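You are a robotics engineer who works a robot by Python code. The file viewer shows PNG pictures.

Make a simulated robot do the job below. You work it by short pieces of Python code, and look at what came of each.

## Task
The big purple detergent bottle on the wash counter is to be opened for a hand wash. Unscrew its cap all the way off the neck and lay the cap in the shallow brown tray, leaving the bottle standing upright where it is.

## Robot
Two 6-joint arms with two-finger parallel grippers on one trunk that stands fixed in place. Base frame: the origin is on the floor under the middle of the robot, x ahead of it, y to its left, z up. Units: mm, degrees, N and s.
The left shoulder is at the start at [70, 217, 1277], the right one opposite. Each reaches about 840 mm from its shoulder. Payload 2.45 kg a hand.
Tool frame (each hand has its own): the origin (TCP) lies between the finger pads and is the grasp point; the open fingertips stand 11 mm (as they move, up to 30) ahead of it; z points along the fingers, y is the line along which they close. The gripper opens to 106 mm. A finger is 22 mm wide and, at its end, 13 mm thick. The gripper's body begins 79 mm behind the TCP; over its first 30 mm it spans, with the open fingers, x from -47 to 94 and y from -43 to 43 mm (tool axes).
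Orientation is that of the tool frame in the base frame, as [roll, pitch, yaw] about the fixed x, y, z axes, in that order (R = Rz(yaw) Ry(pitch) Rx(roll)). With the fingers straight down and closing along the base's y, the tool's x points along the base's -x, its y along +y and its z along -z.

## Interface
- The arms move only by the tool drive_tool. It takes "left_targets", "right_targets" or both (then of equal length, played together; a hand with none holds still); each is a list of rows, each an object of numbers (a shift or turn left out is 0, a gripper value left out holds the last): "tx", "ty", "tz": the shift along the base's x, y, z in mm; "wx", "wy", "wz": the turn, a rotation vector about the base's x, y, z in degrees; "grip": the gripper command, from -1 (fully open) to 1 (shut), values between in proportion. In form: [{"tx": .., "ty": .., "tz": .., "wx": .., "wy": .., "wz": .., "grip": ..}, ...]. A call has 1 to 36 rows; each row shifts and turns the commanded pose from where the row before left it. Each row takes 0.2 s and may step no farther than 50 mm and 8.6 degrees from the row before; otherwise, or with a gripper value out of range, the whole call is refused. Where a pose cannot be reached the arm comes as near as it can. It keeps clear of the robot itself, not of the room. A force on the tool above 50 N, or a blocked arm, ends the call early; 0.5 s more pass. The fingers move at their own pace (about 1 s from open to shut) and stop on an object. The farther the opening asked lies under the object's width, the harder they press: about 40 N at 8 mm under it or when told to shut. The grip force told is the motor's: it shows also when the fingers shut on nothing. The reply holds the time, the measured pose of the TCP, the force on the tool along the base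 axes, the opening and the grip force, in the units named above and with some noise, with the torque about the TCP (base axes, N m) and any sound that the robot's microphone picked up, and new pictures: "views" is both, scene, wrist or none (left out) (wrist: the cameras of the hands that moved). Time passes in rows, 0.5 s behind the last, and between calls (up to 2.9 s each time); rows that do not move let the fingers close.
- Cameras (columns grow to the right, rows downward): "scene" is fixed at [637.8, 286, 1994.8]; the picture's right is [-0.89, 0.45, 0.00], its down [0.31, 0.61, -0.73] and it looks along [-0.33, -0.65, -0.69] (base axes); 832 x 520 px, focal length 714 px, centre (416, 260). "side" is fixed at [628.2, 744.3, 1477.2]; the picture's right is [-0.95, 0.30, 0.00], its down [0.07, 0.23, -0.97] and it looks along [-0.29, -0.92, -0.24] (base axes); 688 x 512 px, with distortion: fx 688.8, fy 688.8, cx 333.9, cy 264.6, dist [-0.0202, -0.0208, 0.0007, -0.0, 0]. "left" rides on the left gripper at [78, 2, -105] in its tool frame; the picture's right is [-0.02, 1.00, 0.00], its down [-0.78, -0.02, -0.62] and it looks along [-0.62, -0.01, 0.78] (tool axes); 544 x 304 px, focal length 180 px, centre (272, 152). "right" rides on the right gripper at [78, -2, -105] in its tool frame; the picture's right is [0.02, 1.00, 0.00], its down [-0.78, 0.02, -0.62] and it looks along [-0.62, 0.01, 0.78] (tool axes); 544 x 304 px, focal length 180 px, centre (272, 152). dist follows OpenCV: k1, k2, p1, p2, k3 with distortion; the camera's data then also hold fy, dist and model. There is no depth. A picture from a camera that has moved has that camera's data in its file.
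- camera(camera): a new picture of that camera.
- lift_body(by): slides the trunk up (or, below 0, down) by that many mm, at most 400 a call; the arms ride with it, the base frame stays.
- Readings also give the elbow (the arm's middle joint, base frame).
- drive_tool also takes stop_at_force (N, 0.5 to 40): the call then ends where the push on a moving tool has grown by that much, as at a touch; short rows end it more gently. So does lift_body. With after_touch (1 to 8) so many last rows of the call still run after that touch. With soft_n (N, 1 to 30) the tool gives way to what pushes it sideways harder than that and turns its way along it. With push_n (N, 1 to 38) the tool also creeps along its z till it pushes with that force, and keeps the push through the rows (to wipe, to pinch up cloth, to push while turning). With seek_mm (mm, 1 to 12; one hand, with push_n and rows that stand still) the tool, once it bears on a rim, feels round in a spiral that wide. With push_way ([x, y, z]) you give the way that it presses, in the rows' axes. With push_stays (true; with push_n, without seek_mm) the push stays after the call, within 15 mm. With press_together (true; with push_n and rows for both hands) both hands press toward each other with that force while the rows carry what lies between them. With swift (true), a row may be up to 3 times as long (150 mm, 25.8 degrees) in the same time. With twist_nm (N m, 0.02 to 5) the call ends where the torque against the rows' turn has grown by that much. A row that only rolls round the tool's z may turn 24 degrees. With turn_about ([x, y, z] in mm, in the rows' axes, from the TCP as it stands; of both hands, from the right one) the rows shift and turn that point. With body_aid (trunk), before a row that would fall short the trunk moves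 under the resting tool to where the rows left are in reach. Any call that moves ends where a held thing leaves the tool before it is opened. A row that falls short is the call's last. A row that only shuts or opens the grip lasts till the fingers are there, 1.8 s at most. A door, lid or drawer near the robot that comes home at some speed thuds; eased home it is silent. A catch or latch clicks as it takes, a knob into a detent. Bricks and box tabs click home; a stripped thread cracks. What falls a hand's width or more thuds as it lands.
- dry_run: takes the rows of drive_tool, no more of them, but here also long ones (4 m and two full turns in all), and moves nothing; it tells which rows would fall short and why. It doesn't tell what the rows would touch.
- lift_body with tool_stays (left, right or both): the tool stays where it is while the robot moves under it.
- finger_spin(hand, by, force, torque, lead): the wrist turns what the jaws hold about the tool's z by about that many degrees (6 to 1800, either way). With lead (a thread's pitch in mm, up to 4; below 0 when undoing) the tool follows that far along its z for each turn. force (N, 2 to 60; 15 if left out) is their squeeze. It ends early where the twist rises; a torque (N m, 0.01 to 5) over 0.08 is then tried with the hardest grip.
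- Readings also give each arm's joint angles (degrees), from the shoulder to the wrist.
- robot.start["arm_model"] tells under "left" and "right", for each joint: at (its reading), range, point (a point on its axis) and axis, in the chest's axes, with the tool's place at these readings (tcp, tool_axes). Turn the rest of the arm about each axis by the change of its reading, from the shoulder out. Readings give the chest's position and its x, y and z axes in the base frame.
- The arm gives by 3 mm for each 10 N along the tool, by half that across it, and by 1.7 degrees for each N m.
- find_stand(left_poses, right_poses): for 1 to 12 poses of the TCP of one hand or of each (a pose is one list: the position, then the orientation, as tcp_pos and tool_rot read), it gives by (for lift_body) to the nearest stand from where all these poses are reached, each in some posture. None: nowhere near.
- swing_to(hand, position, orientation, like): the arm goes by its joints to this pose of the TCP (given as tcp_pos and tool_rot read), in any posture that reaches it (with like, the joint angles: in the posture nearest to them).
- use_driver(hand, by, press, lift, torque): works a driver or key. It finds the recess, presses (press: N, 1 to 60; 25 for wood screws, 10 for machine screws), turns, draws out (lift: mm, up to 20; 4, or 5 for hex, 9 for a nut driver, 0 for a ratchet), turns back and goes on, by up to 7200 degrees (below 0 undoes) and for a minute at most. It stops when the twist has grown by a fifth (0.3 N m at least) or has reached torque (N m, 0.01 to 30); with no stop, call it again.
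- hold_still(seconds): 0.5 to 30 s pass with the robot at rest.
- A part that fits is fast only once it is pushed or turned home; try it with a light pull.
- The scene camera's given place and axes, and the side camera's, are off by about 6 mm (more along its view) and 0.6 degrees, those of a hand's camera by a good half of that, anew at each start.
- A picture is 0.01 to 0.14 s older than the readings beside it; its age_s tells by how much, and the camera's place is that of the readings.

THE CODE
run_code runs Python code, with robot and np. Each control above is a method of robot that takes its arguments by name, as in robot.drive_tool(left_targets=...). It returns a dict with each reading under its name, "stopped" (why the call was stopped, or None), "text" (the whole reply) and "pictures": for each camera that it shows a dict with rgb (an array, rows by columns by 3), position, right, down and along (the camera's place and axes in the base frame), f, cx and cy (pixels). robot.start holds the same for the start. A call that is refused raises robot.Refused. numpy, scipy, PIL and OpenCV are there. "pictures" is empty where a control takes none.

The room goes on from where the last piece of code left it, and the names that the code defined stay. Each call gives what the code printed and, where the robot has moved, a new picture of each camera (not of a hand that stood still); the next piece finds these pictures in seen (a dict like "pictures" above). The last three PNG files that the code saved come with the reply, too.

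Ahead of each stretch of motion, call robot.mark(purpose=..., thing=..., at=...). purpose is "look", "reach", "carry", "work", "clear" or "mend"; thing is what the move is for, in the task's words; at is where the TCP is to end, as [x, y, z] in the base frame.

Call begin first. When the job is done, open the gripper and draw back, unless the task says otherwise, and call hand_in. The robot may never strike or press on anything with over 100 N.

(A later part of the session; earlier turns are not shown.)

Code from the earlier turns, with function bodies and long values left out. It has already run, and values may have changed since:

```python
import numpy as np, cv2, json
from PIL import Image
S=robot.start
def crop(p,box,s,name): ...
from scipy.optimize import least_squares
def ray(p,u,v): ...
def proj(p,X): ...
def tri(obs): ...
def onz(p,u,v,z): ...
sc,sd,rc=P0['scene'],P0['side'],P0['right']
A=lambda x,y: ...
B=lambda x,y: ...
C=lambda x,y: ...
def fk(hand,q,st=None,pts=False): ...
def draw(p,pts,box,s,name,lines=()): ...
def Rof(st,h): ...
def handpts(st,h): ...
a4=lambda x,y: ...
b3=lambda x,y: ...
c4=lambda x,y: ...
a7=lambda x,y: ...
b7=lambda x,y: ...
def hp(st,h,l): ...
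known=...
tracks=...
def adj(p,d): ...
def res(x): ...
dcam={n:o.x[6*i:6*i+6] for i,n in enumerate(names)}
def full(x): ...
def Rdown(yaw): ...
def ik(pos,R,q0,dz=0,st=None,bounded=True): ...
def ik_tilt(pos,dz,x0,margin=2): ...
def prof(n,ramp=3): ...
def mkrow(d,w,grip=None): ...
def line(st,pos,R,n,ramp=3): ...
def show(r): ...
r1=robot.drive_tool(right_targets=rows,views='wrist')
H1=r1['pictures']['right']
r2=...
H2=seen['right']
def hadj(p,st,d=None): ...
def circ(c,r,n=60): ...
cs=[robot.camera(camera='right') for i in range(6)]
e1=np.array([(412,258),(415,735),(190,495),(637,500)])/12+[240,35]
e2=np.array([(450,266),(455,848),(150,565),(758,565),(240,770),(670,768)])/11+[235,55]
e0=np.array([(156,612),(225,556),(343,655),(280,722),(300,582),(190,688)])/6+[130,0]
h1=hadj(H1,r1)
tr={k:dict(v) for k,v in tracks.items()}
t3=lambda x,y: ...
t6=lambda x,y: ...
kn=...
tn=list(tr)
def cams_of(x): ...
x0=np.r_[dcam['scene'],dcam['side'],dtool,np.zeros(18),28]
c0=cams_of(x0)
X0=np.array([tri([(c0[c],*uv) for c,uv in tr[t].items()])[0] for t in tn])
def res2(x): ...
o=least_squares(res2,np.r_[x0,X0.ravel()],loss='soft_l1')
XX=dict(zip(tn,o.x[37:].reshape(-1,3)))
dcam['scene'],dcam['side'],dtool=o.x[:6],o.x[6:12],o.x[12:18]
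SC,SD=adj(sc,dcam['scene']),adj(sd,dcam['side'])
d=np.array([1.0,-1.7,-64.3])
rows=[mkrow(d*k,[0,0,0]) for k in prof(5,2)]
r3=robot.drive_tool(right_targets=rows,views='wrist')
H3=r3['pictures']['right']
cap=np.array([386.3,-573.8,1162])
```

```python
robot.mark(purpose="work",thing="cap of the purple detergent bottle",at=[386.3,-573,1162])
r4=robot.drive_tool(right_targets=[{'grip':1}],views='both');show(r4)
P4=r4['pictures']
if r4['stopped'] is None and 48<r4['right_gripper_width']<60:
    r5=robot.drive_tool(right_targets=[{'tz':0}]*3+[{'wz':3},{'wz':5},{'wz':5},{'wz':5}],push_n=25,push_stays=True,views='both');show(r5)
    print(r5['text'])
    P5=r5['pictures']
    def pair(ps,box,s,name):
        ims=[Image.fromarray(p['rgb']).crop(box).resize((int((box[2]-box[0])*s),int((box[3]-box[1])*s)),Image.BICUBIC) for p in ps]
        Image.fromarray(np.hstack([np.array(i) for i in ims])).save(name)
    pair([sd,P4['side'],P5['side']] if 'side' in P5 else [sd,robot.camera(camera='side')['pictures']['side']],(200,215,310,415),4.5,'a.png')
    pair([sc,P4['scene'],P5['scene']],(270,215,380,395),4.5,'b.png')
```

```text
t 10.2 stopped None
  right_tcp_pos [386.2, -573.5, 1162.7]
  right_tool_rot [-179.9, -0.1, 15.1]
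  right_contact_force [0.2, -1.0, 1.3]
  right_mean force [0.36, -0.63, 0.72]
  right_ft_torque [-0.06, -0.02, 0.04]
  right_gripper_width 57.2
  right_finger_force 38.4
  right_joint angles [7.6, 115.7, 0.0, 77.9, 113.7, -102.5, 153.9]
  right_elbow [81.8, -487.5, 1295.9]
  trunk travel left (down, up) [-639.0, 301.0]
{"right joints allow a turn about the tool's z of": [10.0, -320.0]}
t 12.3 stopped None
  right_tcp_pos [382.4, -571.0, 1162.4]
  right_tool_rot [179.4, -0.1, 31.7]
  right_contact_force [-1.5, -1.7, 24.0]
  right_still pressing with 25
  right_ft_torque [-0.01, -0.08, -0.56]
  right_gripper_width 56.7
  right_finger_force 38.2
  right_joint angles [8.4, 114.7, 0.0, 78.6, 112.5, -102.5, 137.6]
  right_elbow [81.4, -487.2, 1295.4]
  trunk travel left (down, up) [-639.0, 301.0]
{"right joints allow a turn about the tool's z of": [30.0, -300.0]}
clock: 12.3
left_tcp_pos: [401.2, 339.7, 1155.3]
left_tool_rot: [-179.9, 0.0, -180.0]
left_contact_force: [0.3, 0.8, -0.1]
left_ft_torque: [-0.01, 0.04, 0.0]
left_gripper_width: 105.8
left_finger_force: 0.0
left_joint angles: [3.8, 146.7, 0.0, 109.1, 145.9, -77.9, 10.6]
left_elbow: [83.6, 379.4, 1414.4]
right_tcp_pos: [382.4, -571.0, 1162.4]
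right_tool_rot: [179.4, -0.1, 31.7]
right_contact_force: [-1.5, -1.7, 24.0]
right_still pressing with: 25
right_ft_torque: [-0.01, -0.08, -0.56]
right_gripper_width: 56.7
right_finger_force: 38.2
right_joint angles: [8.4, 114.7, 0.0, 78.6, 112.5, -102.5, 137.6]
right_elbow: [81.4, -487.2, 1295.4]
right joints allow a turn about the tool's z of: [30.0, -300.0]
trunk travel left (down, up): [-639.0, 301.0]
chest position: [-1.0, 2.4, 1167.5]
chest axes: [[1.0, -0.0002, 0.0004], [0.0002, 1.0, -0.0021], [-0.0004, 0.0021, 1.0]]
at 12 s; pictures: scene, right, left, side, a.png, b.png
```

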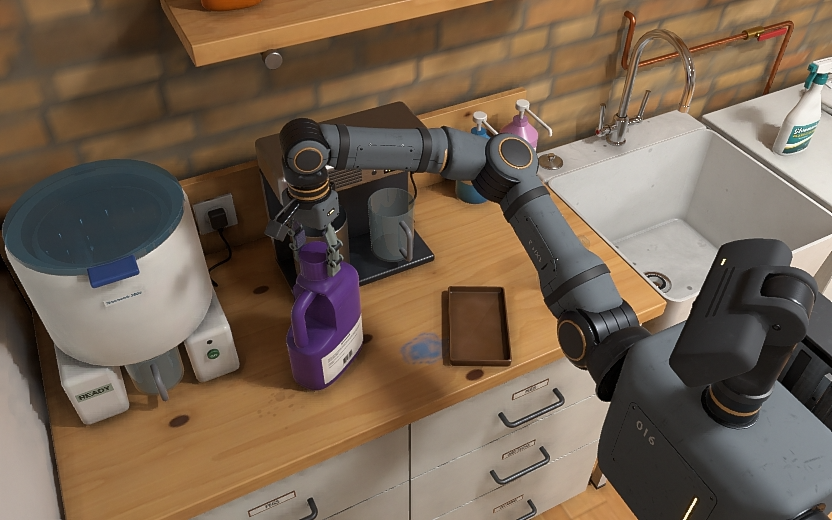

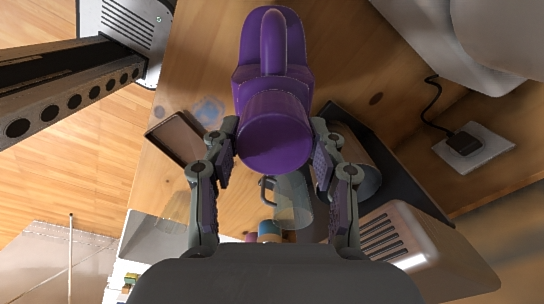

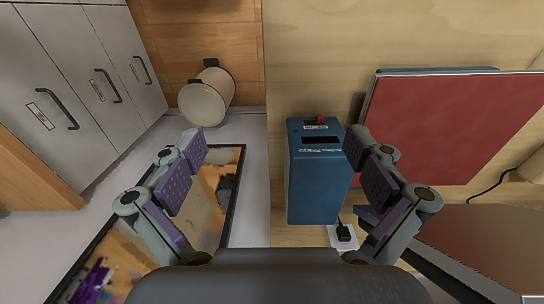

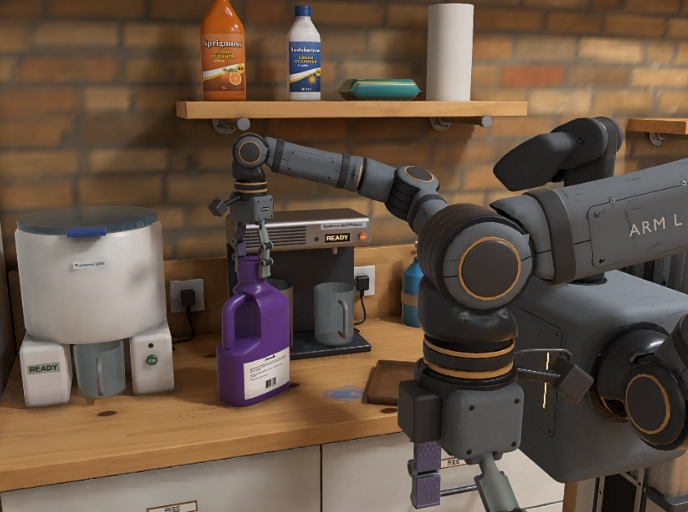

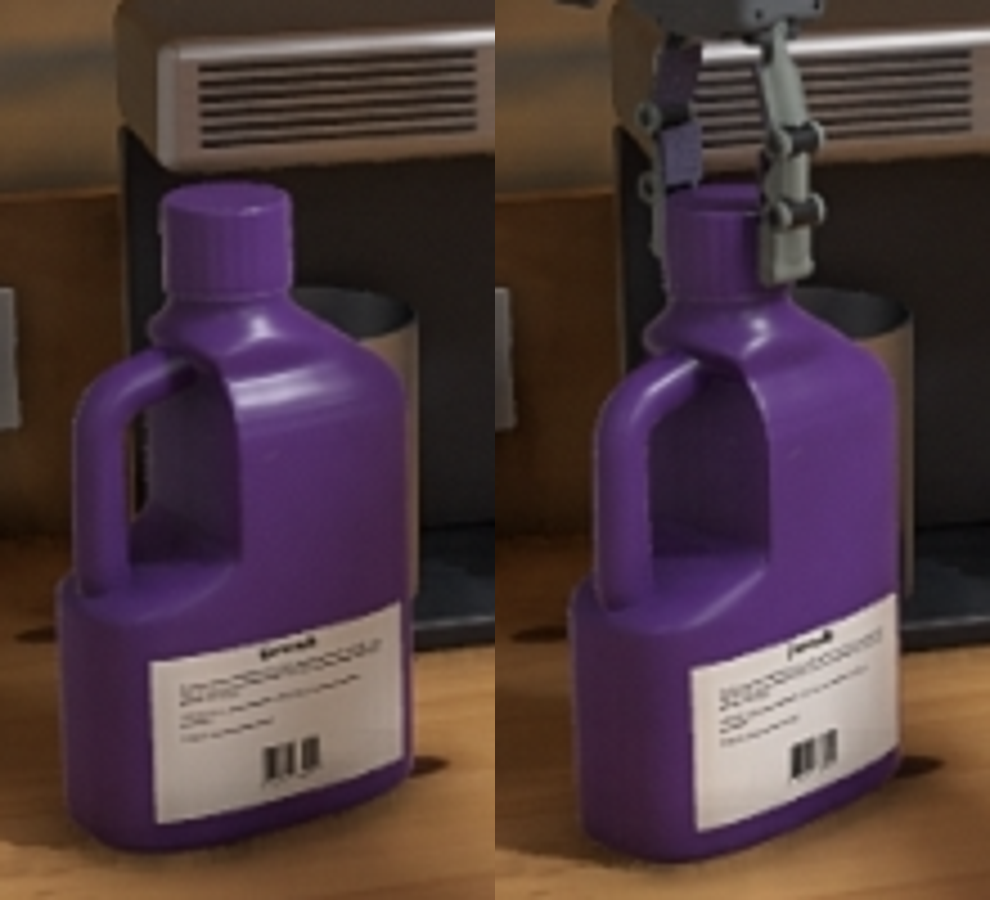

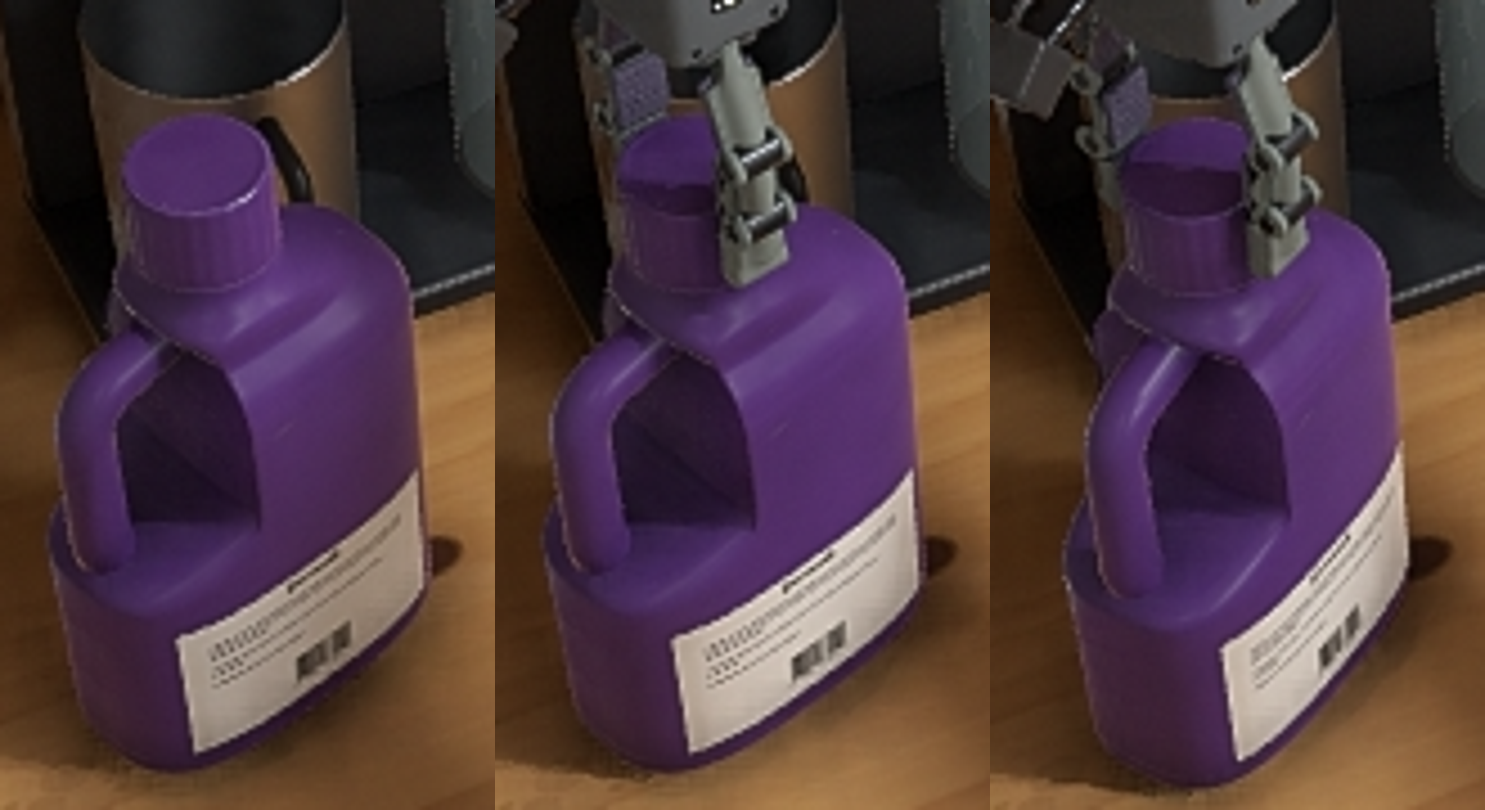

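```python
robot.mark(purpose="work",thing="cap of the purple detergent bottle",at=[383,-571,1162])
r6=robot.drive_tool(right_targets=[{'tx':1.4,'ty':-.9,'tz':-2.8}]*2);show(r6)
F=r6['right_contact_force'][2]
if r6['stopped'] is None and 39<F<48:
    r7=robot.drive_tool(right_targets=[{'wz':8.5}],views='both');show(r7)
```

```text
t 12.9 stopped None
  right_tcp_pos [382.4, -570.9, 1162.4]
  right_tool_rot [179.3, -0.2, 31.8]
  right_contact_force [-2.3, -2.3, 31.8]
  right_ft_torque [0.01, 0.01, -0.56]
  right_gripper_width 56.7
  right_finger_force 38.2
  right_joint angles [7.8, 114.9, 0.0, 78.3, 112.8, -102.1, 137.1]
  right_elbow [82.5, -486.2, 1295.9]
  trunk travel left (down, up) [-639.0, 301.0]
{"right joints allow a turn about the tool's z of": [30.0, -300.0]}
at 13 s; pictures: scene, side
```

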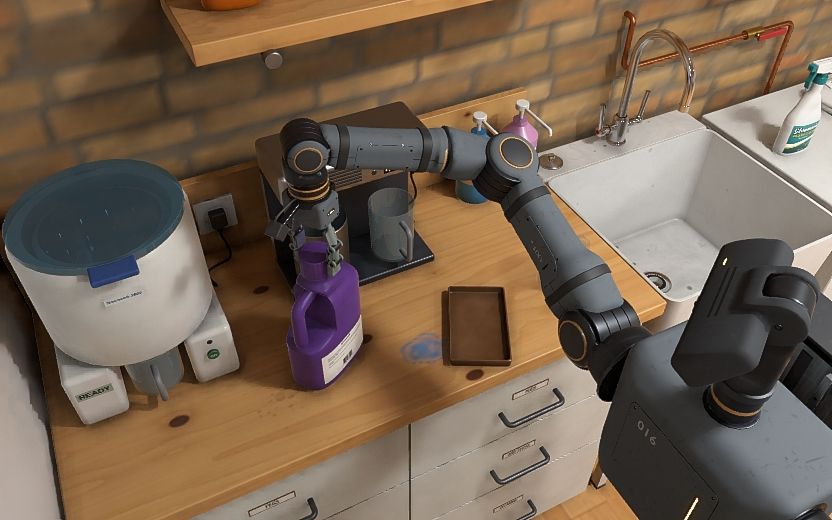

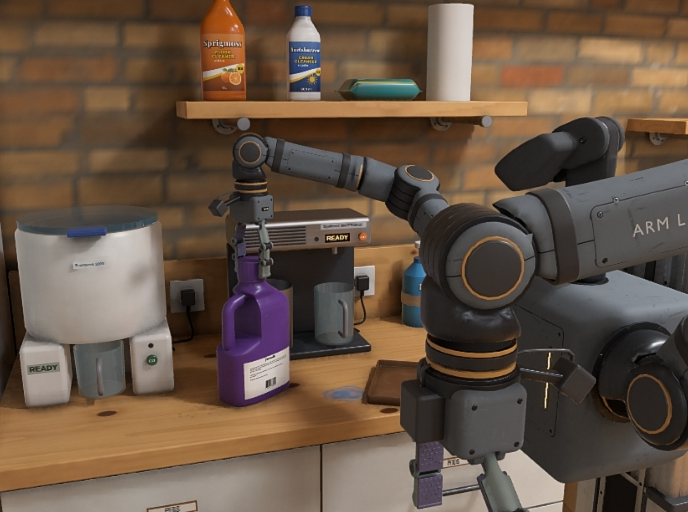

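```python
r6=robot.drive_tool(right_targets=[{'tx':.8,'ty':-.5,'tz':-2.0}]*2);show(r6)
F=r6['right_contact_force'][2]
k=(F-31.8)/4
if r6['stopped'] is None and F<42 and k>0.8:
    dz=min(6,(45.5-F)/k)
    r6=robot.drive_tool(right_targets=[{'tx':.15*dz,'ty':-.1*dz,'tz':-dz/2}]*2);show(r6)
    F=r6['right_contact_force'][2]
if r6['stopped'] is None and 41<F<49:
    r7=robot.drive_tool(right_targets=[{'wz':8.5}],views='both');show(r7)
```

```text
t 13.5 stopped None
  right_tcp_pos [382.4, -570.9, 1162.2]
  right_tool_rot [179.2, -0.1, 32.1]
  right_contact_force [-4.7, -1.6, 40.7]
  right_ft_torque [0.06, 0.0, -0.42]
  right_gripper_width 56.7
  right_finger_force 38.5
  right_joint angles [7.3, 115.1, 0.0, 78.0, 112.9, -101.8, 136.7]
  right_elbow [83.3, -487.0, 1296.2]
  trunk travel left (down, up) [-639.0, 301.0]
{"right joints allow a turn about the tool's z of": [30.0, -300.0]}
t 14.0 stopped None
  right_tcp_pos [383.0, -569.4, 1161.3]
  right_tool_rot [179.2, -0.2, 32.5]
  right_contact_force [-2.9, 1.6, 44.3]
  right_ft_torque [0.09, 0.06, -0.24]
  right_gripper_width 56.7
  right_finger_force 38.6
  right_joint angles [7.1, 115.0, 0.0, 77.7, 112.9, -101.7, 136.1]
  right_elbow [83.7, -486.6, 1298.0]
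  trunk travel left (down, up) [-639.0, 301.0]
{"right joints allow a turn about the tool's z of": [30.0, -300.0]}
t 14.8 stopped None
  right_tcp_pos [384.4, -571.1, 1159.8]
  right_tool_rot [179.1, -0.3, 40.2]
  right_contact_force [-5.3, -1.0, 40.6]
  right_ft_torque [0.08, -0.22, -0.72]
  right_gripper_width 56.7
  right_finger_force 38.8
  right_joint angles [7.3, 114.6, 0.0, 77.8, 112.7, -101.5, 128.4]
  right_elbow [79.8, -489.3, 1295.1]
  trunk travel left (down, up) [-639.0, 301.0]
{"right joints allow a turn about the tool's z of": [40.0, -300.0]}
at 15 s; pictures: scene, right, side
```

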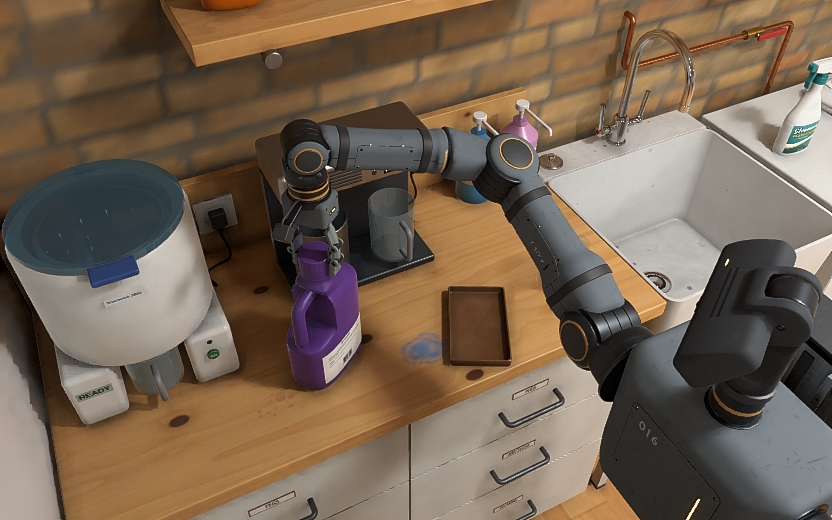

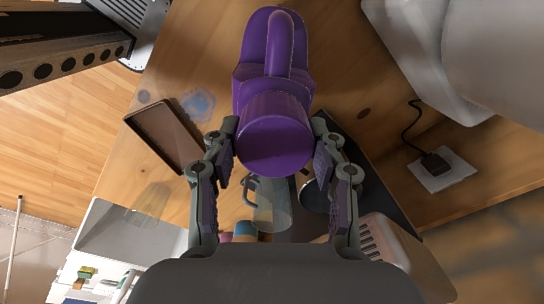

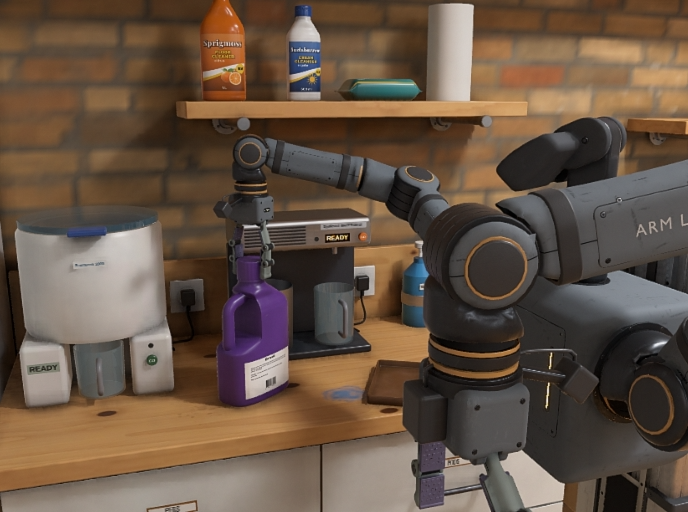

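```python
def avgpic(cam,n=8):
    ps=[robot.camera(camera=cam)['pictures'][cam] for i in range(n)]
    q=dict(ps[-1]);q['rgbf']=np.mean([p['rgb'].astype(np.float32) for p in ps],0);q['rgb']=q['rgbf'].round().astype(np.uint8);return q
H7=avgpic('right')
pair([P4['right'],P5['right'],H7],(220,0,330,185),5,'a.png')
def toolcam(p,st):
    # camera in tool coordinates, with the fitted mount error
    R=Rof(S,'right');q=dict(p);b=hadj(rc,S)
    q['position']=np.array([78,-2,-105.])+dtool[:3]
    for k in('right','down','along'):q[k]=R.T@b[k]
    return q
def unwrap(p,z0,z1,cx=0,cy=0,r=28):
    q=toolcam(p,None);th=np.radians(np.arange(-65,65.01,.25));zs=np.linspace(z0,z1,60)
    T,Z=np.meshgrid(th,zs);X=np.c_[cx+r*np.cos(T.ravel()),cy+r*np.sin(T.ravel()),Z.ravel()]
    uv=proj(q,X).astype(np.float32)-.5
    im=p.get('rgbf',p['rgb'].astype(np.float32)).mean(2)
    return cv2.remap(im,uv[:,0].reshape(T.shape),uv[:,1].reshape(T.shape),cv2.INTER_CUBIC)
from scipy.ndimage import gaussian_filter1d as gf
out=[];pr=[]
for p in(H3,P4['right'],P5['right'],H7):
    u=unwrap(p,5,33);u=u-gf(u,30,axis=1);pr.append(u.mean(0));out.append(np.clip(128+u*20,0,255));out.append(np.clip(128+np.tile(u.mean(0),(25,1))*30,0,255))
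Image.fromarray(np.vstack(out).astype(np.uint8)).resize((1300,850)).save('b.png')
th=np.arange(-65,65.01,.25);w=np.hanning(len(th))
for p in pr:
    ns=np.arange(16,80);c=np.array([(p*w*np.exp(-1j*np.radians(th)*n)).sum() for n in ns]);i=np.argsort(-abs(c))[:4]
    print([(int(ns[j]),round(abs(c[j])),round(-np.degrees(np.angle(c[j]))/ns[j],1)) for j in i])
S7=avgpic('scene',4)
pair([P4['scene'],P5['scene'],S7],(270,215,380,395),4.5,'c.png')
```

```text
[(20, 209, np.float64(-2.2)), (21, 206, np.float64(-2.4)), (19, 170, np.float64(-2.4)), (22, 164, np.float64(-3.1))]
[(20, 182, np.float64(-2.7)), (21, 170, np.float64(-3.3)), (25, 157, np.float64(6.6)), (19, 157, np.float64(-2.6))]
[(20, 195, np.float64(-0.7)), (25, 189, np.float64(-6.6)), (19, 183, np.float64(-0.3)), (24, 182, np.float64(-6.1))]
[(20, 208, np.float64(1.9)), (25, 197, np.float64(-4.2)), (26, 190, np.float64(-4.8)), (19, 190, np.float64(2.3))]
at 15 s; pictures: a.png, b.png, c.png
```

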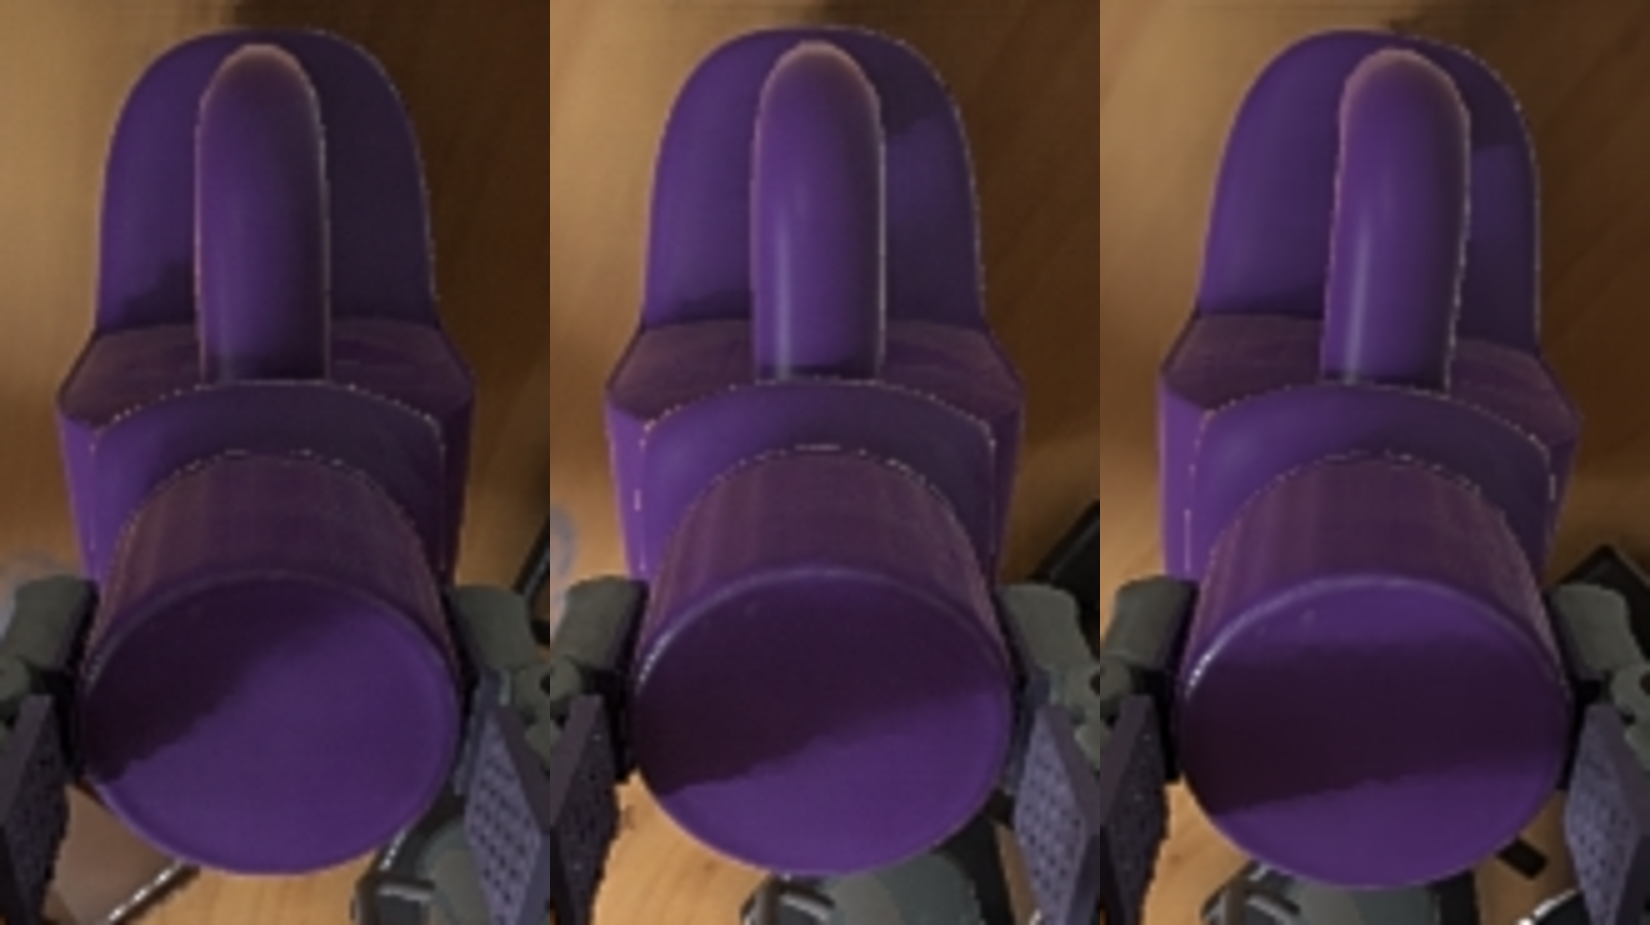

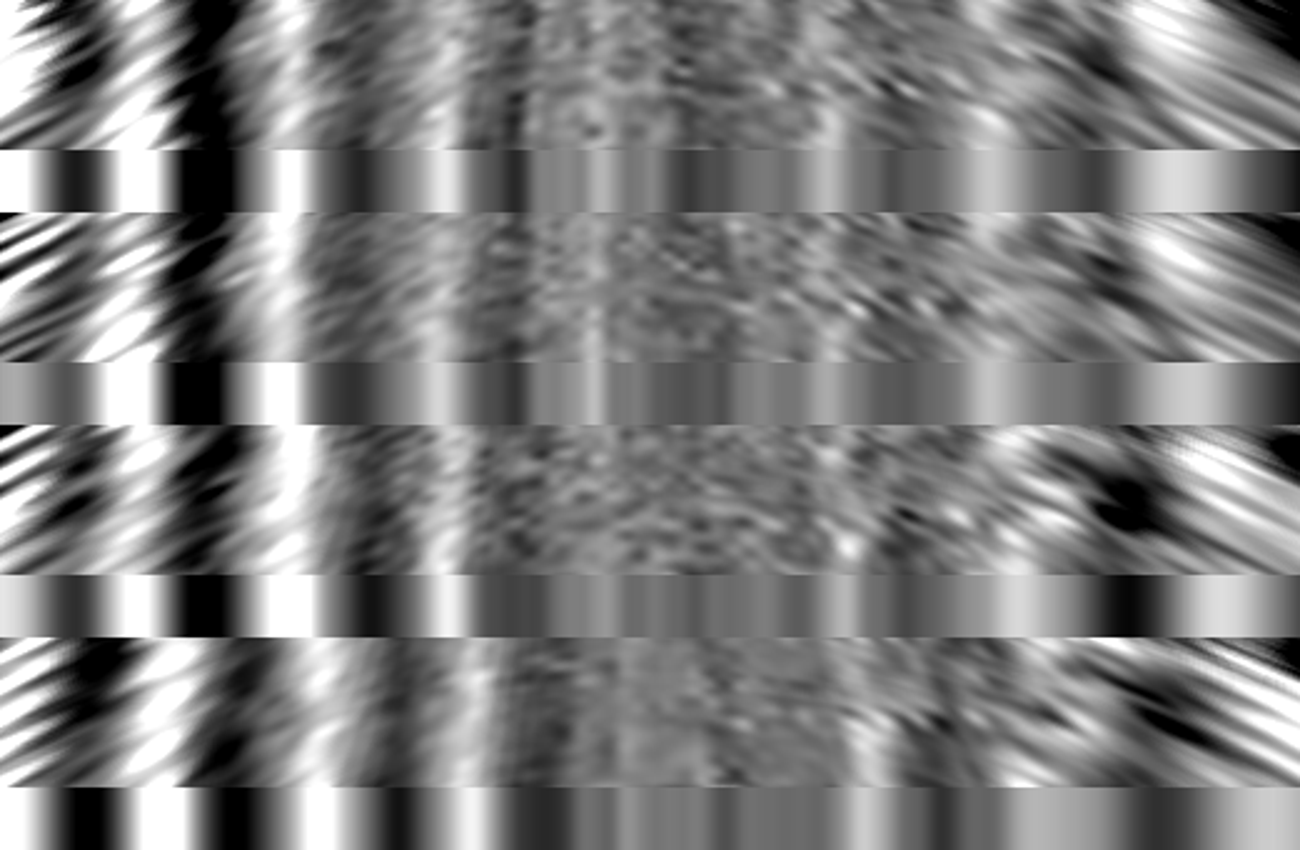

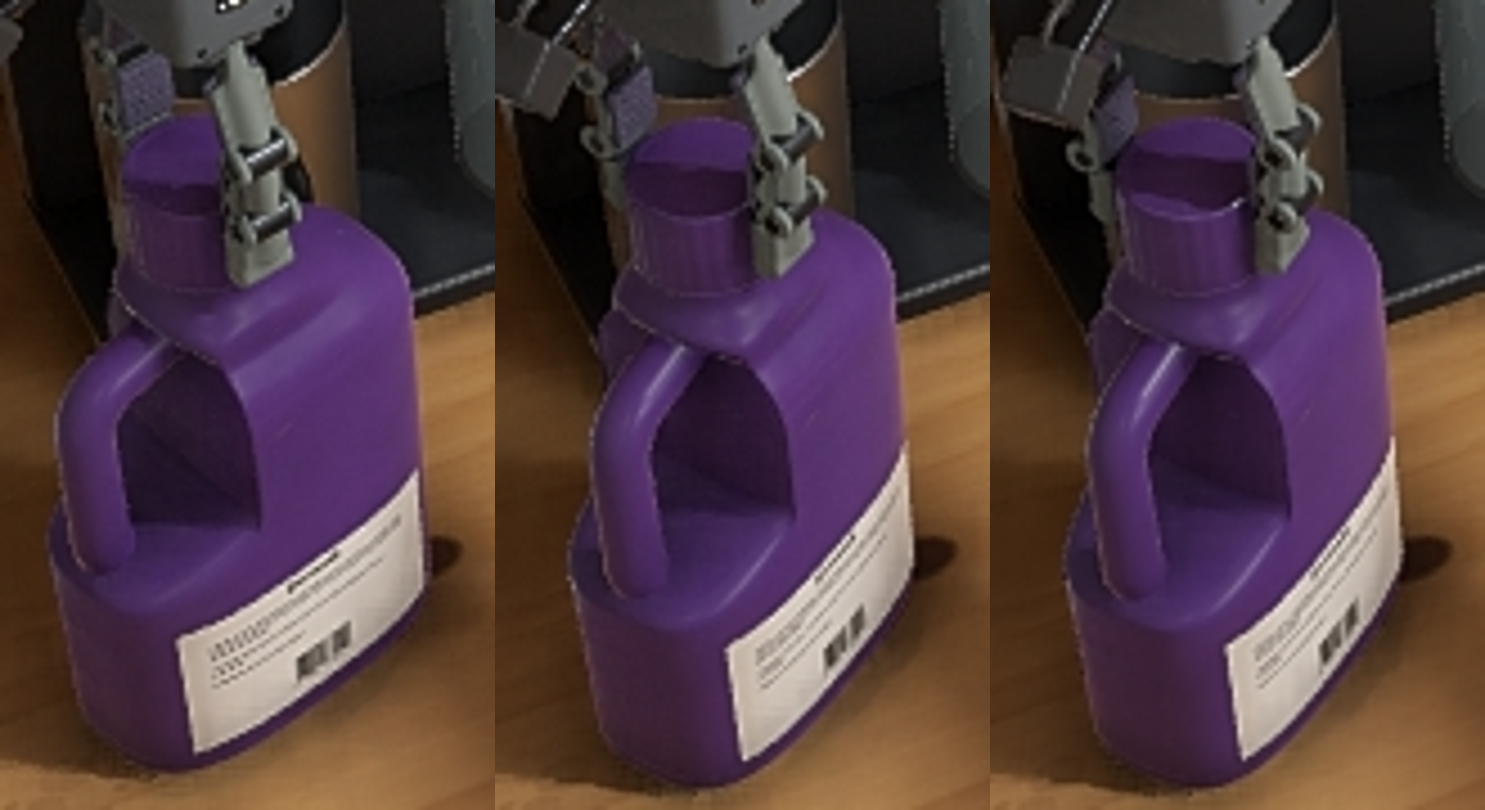

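```python
r8=robot.drive_tool(right_targets=[{'wz':5,'tz':-.3},{'wz':5,'tz':-.3}],views='both');show(r8)
H8=avgpic('right',4);S8=avgpic('scene',3)
pair([P5['right'],H7,H8],(220,0,330,185),5,'a.png')
pair([P5['scene'],S7,S8],(270,215,380,395),4.5,'c.png')
def ribs(ps,name):
    out=[]
    for p in ps:
        u=unwrap(p,5,30);u=u-gf(u,30,axis=1);out.append(np.clip(128+np.tile(u.mean(0),(25,1))*30,0,255))
    Image.fromarray(np.vstack(out).astype(np.uint8)).resize((1300,70*len(ps))).save(name)
ribs([P5['right'],H7,H8],'b.png')
```

```text
t 15.7 stopped None
  right_tcp_pos [384.5, -571.0, 1158.3]
  right_tool_rot [179.1, -0.5, 50.2]
  right_contact_force [-2.7, -2.8, 44.4]
  right_ft_torque [0.07, -0.17, -0.59]
  right_gripper_width 56.7
  right_finger_force 38.6
  right_joint angles [7.4, 114.5, 0.0, 77.6, 112.7, -101.4, 118.3]
  right_elbow [83.5, -485.2, 1297.2]
  trunk travel left (down, up) [-639.0, 301.0]
{"right joints allow a turn about the tool's z of": [50.0, -290.0]}
at 16 s; pictures: scene, right, side, a.png, c.png, b.png
```

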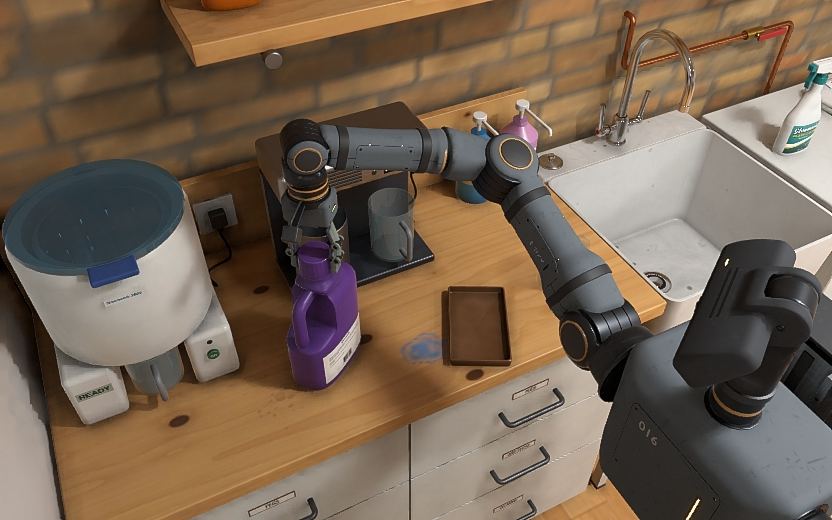

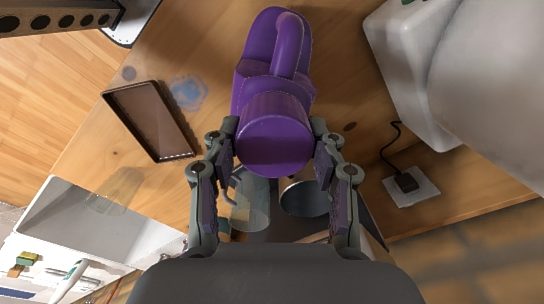

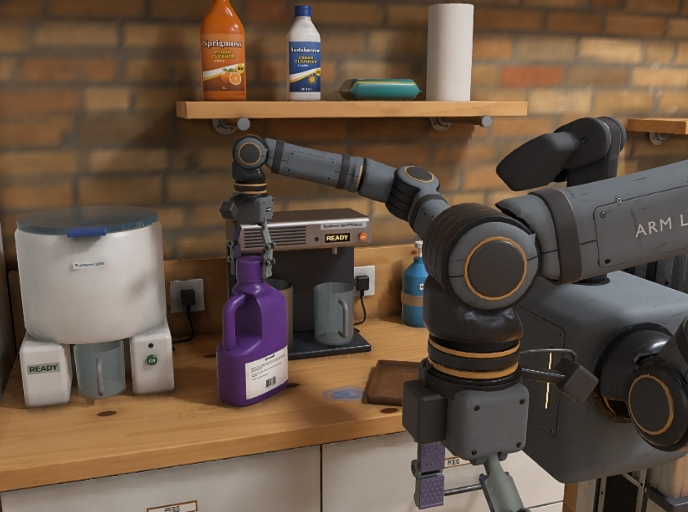

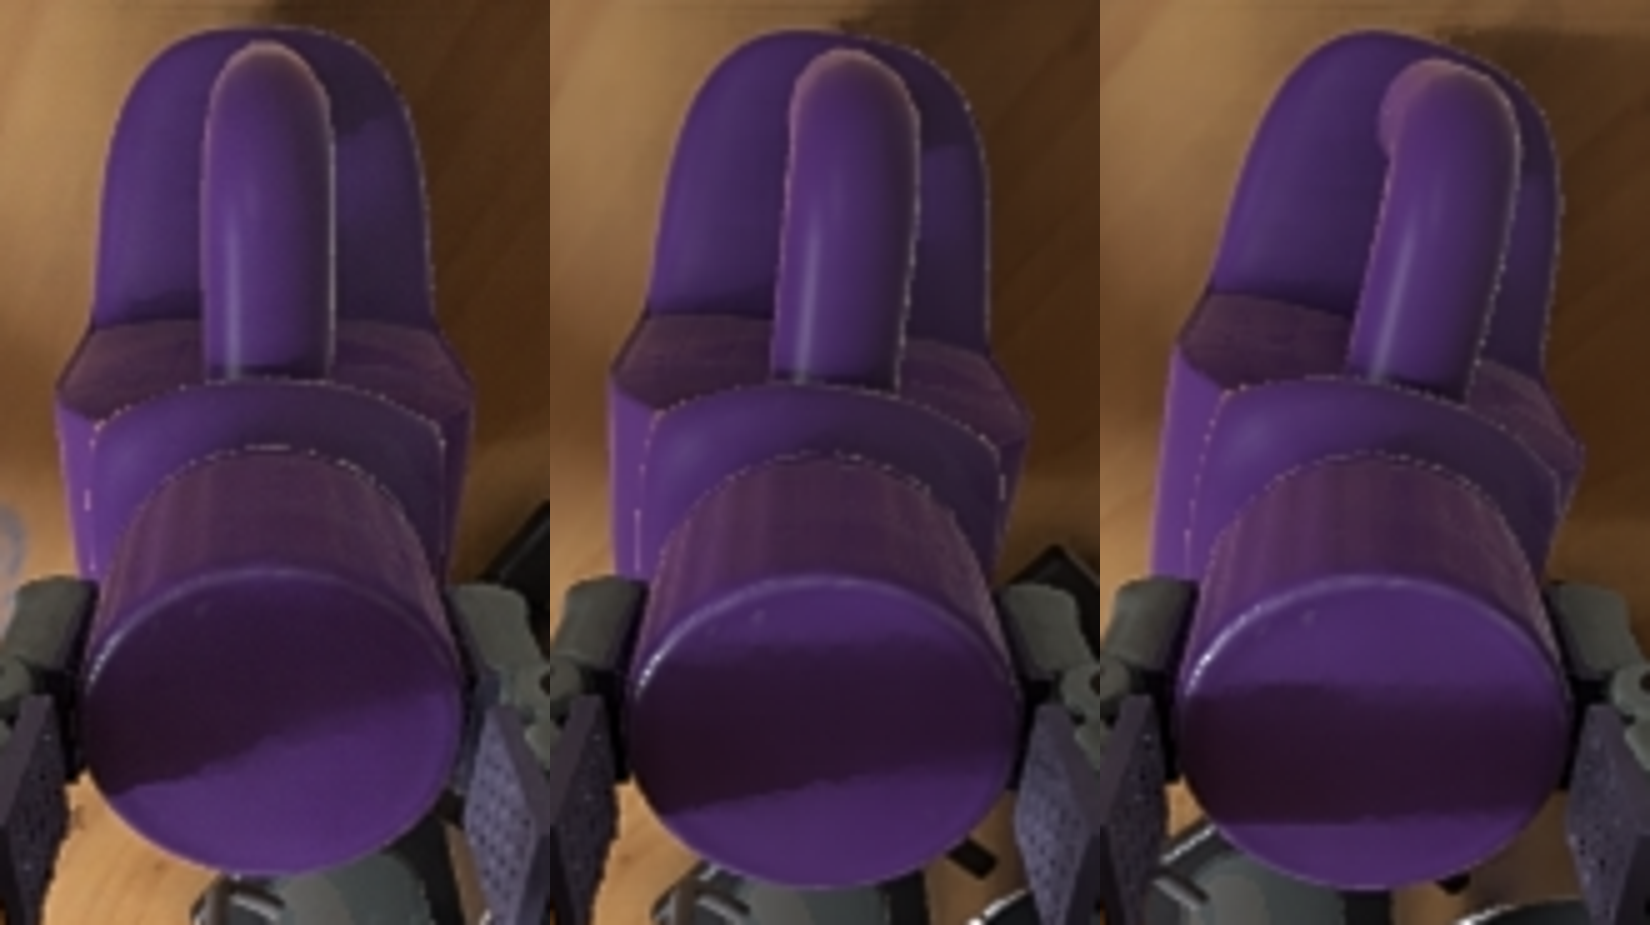

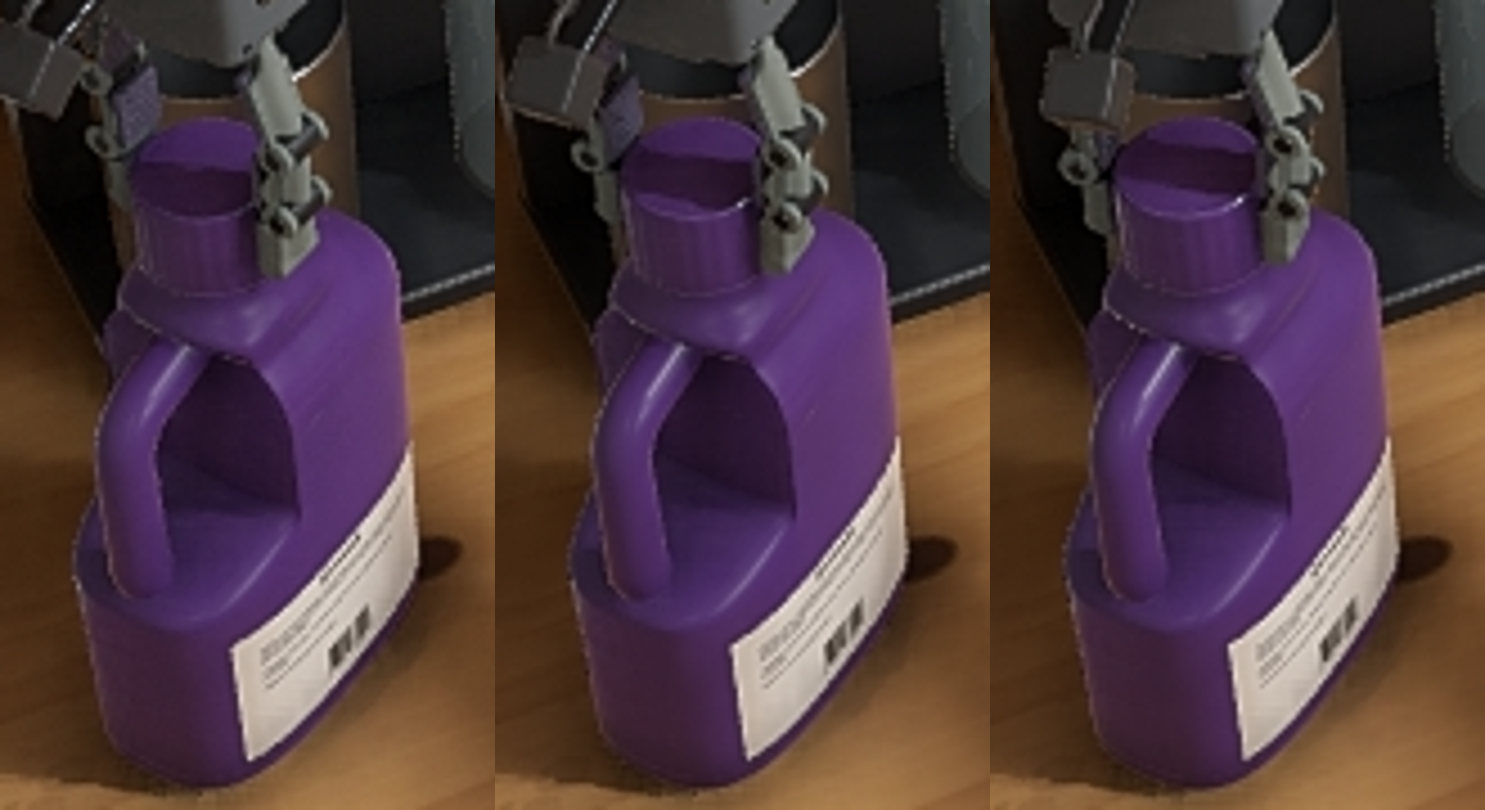

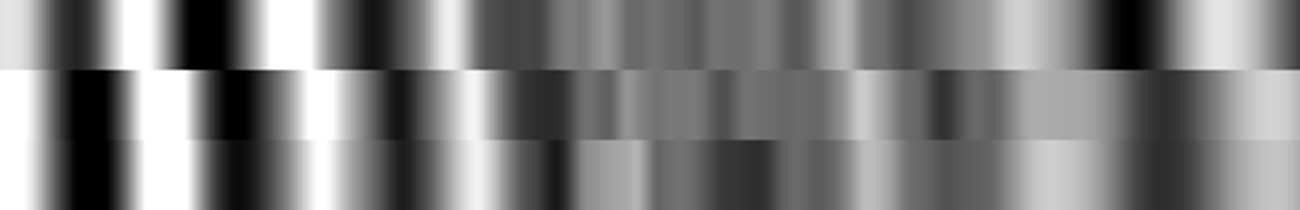

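```python
def label_pose(tl,tr_):
    a,b=onz(SC,*tl,970.4),onz(SC,*tr_,970.4);d=a-b;ang=np.arctan2(d[1],d[0])
    return np.degrees(ang),(a+b)[:2]/2+38*np.array([np.sin(ang),-np.cos(ang)]),np.linalg.norm(d)
L0=label_pose(a7(276,885),a7(650,625));L8=label_pose((323.1,357.4),(358.9,312.3));print(L0,L8)
back=L8[0]-L0[0]+2.0
print(back)
robot.mark(purpose="mend",thing="purple detergent bottle, turned back to how it stood",at=[386.3,-573.6,1160])
rows=[{'tx':-2.5,'ty':1.6},{'tx':-1.5,'ty':1.0},{'tx':-1.0,'ty':.6},{'tz':0}]+[{'wz':-back*k} for k in prof(4,2)]
r9=robot.drive_tool(right_targets=rows,push_n=2,views='both');show(r9)
H9=r9['pictures']['right'];S9=r9['pictures']['scene']
pair([sc,S8,S9],(270,215,380,395),4.5,'c.png')
pair([H8,H9],(220,0,330,185),5,'a.png')
```

```text
(np.float64(17.079645987003108), array([ 386.8, -573.6]), np.float64(127.25831440128891)) (np.float64(34.75712847283312), array([ 386.6, -571.6]), np.float64(123.0131660826266))
19.67748248583001
t 17.9 stopped None
  right_tcp_pos [386.9, -571.0, 1160.5]
  right_tool_rot [179.2, -0.6, 32.4]
  right_contact_force [1.9, -0.2, 0.7]
  right_ft_torque [-0.31, -0.51, 0.21]
  right_gripper_width 56.7
  right_finger_force 37.8
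  right_joint angles [9.3, 114.1, 0.0, 79.2, 111.8, -102.4, 137.4]
  right_elbow [82.0, -487.7, 1292.7]
  trunk travel left (down, up) [-639.0, 301.0]
{"right joints allow a turn about the tool's z of": [30.0, -310.0]}
at 18 s; pictures: scene, right, left, side, c.png, a.png
```

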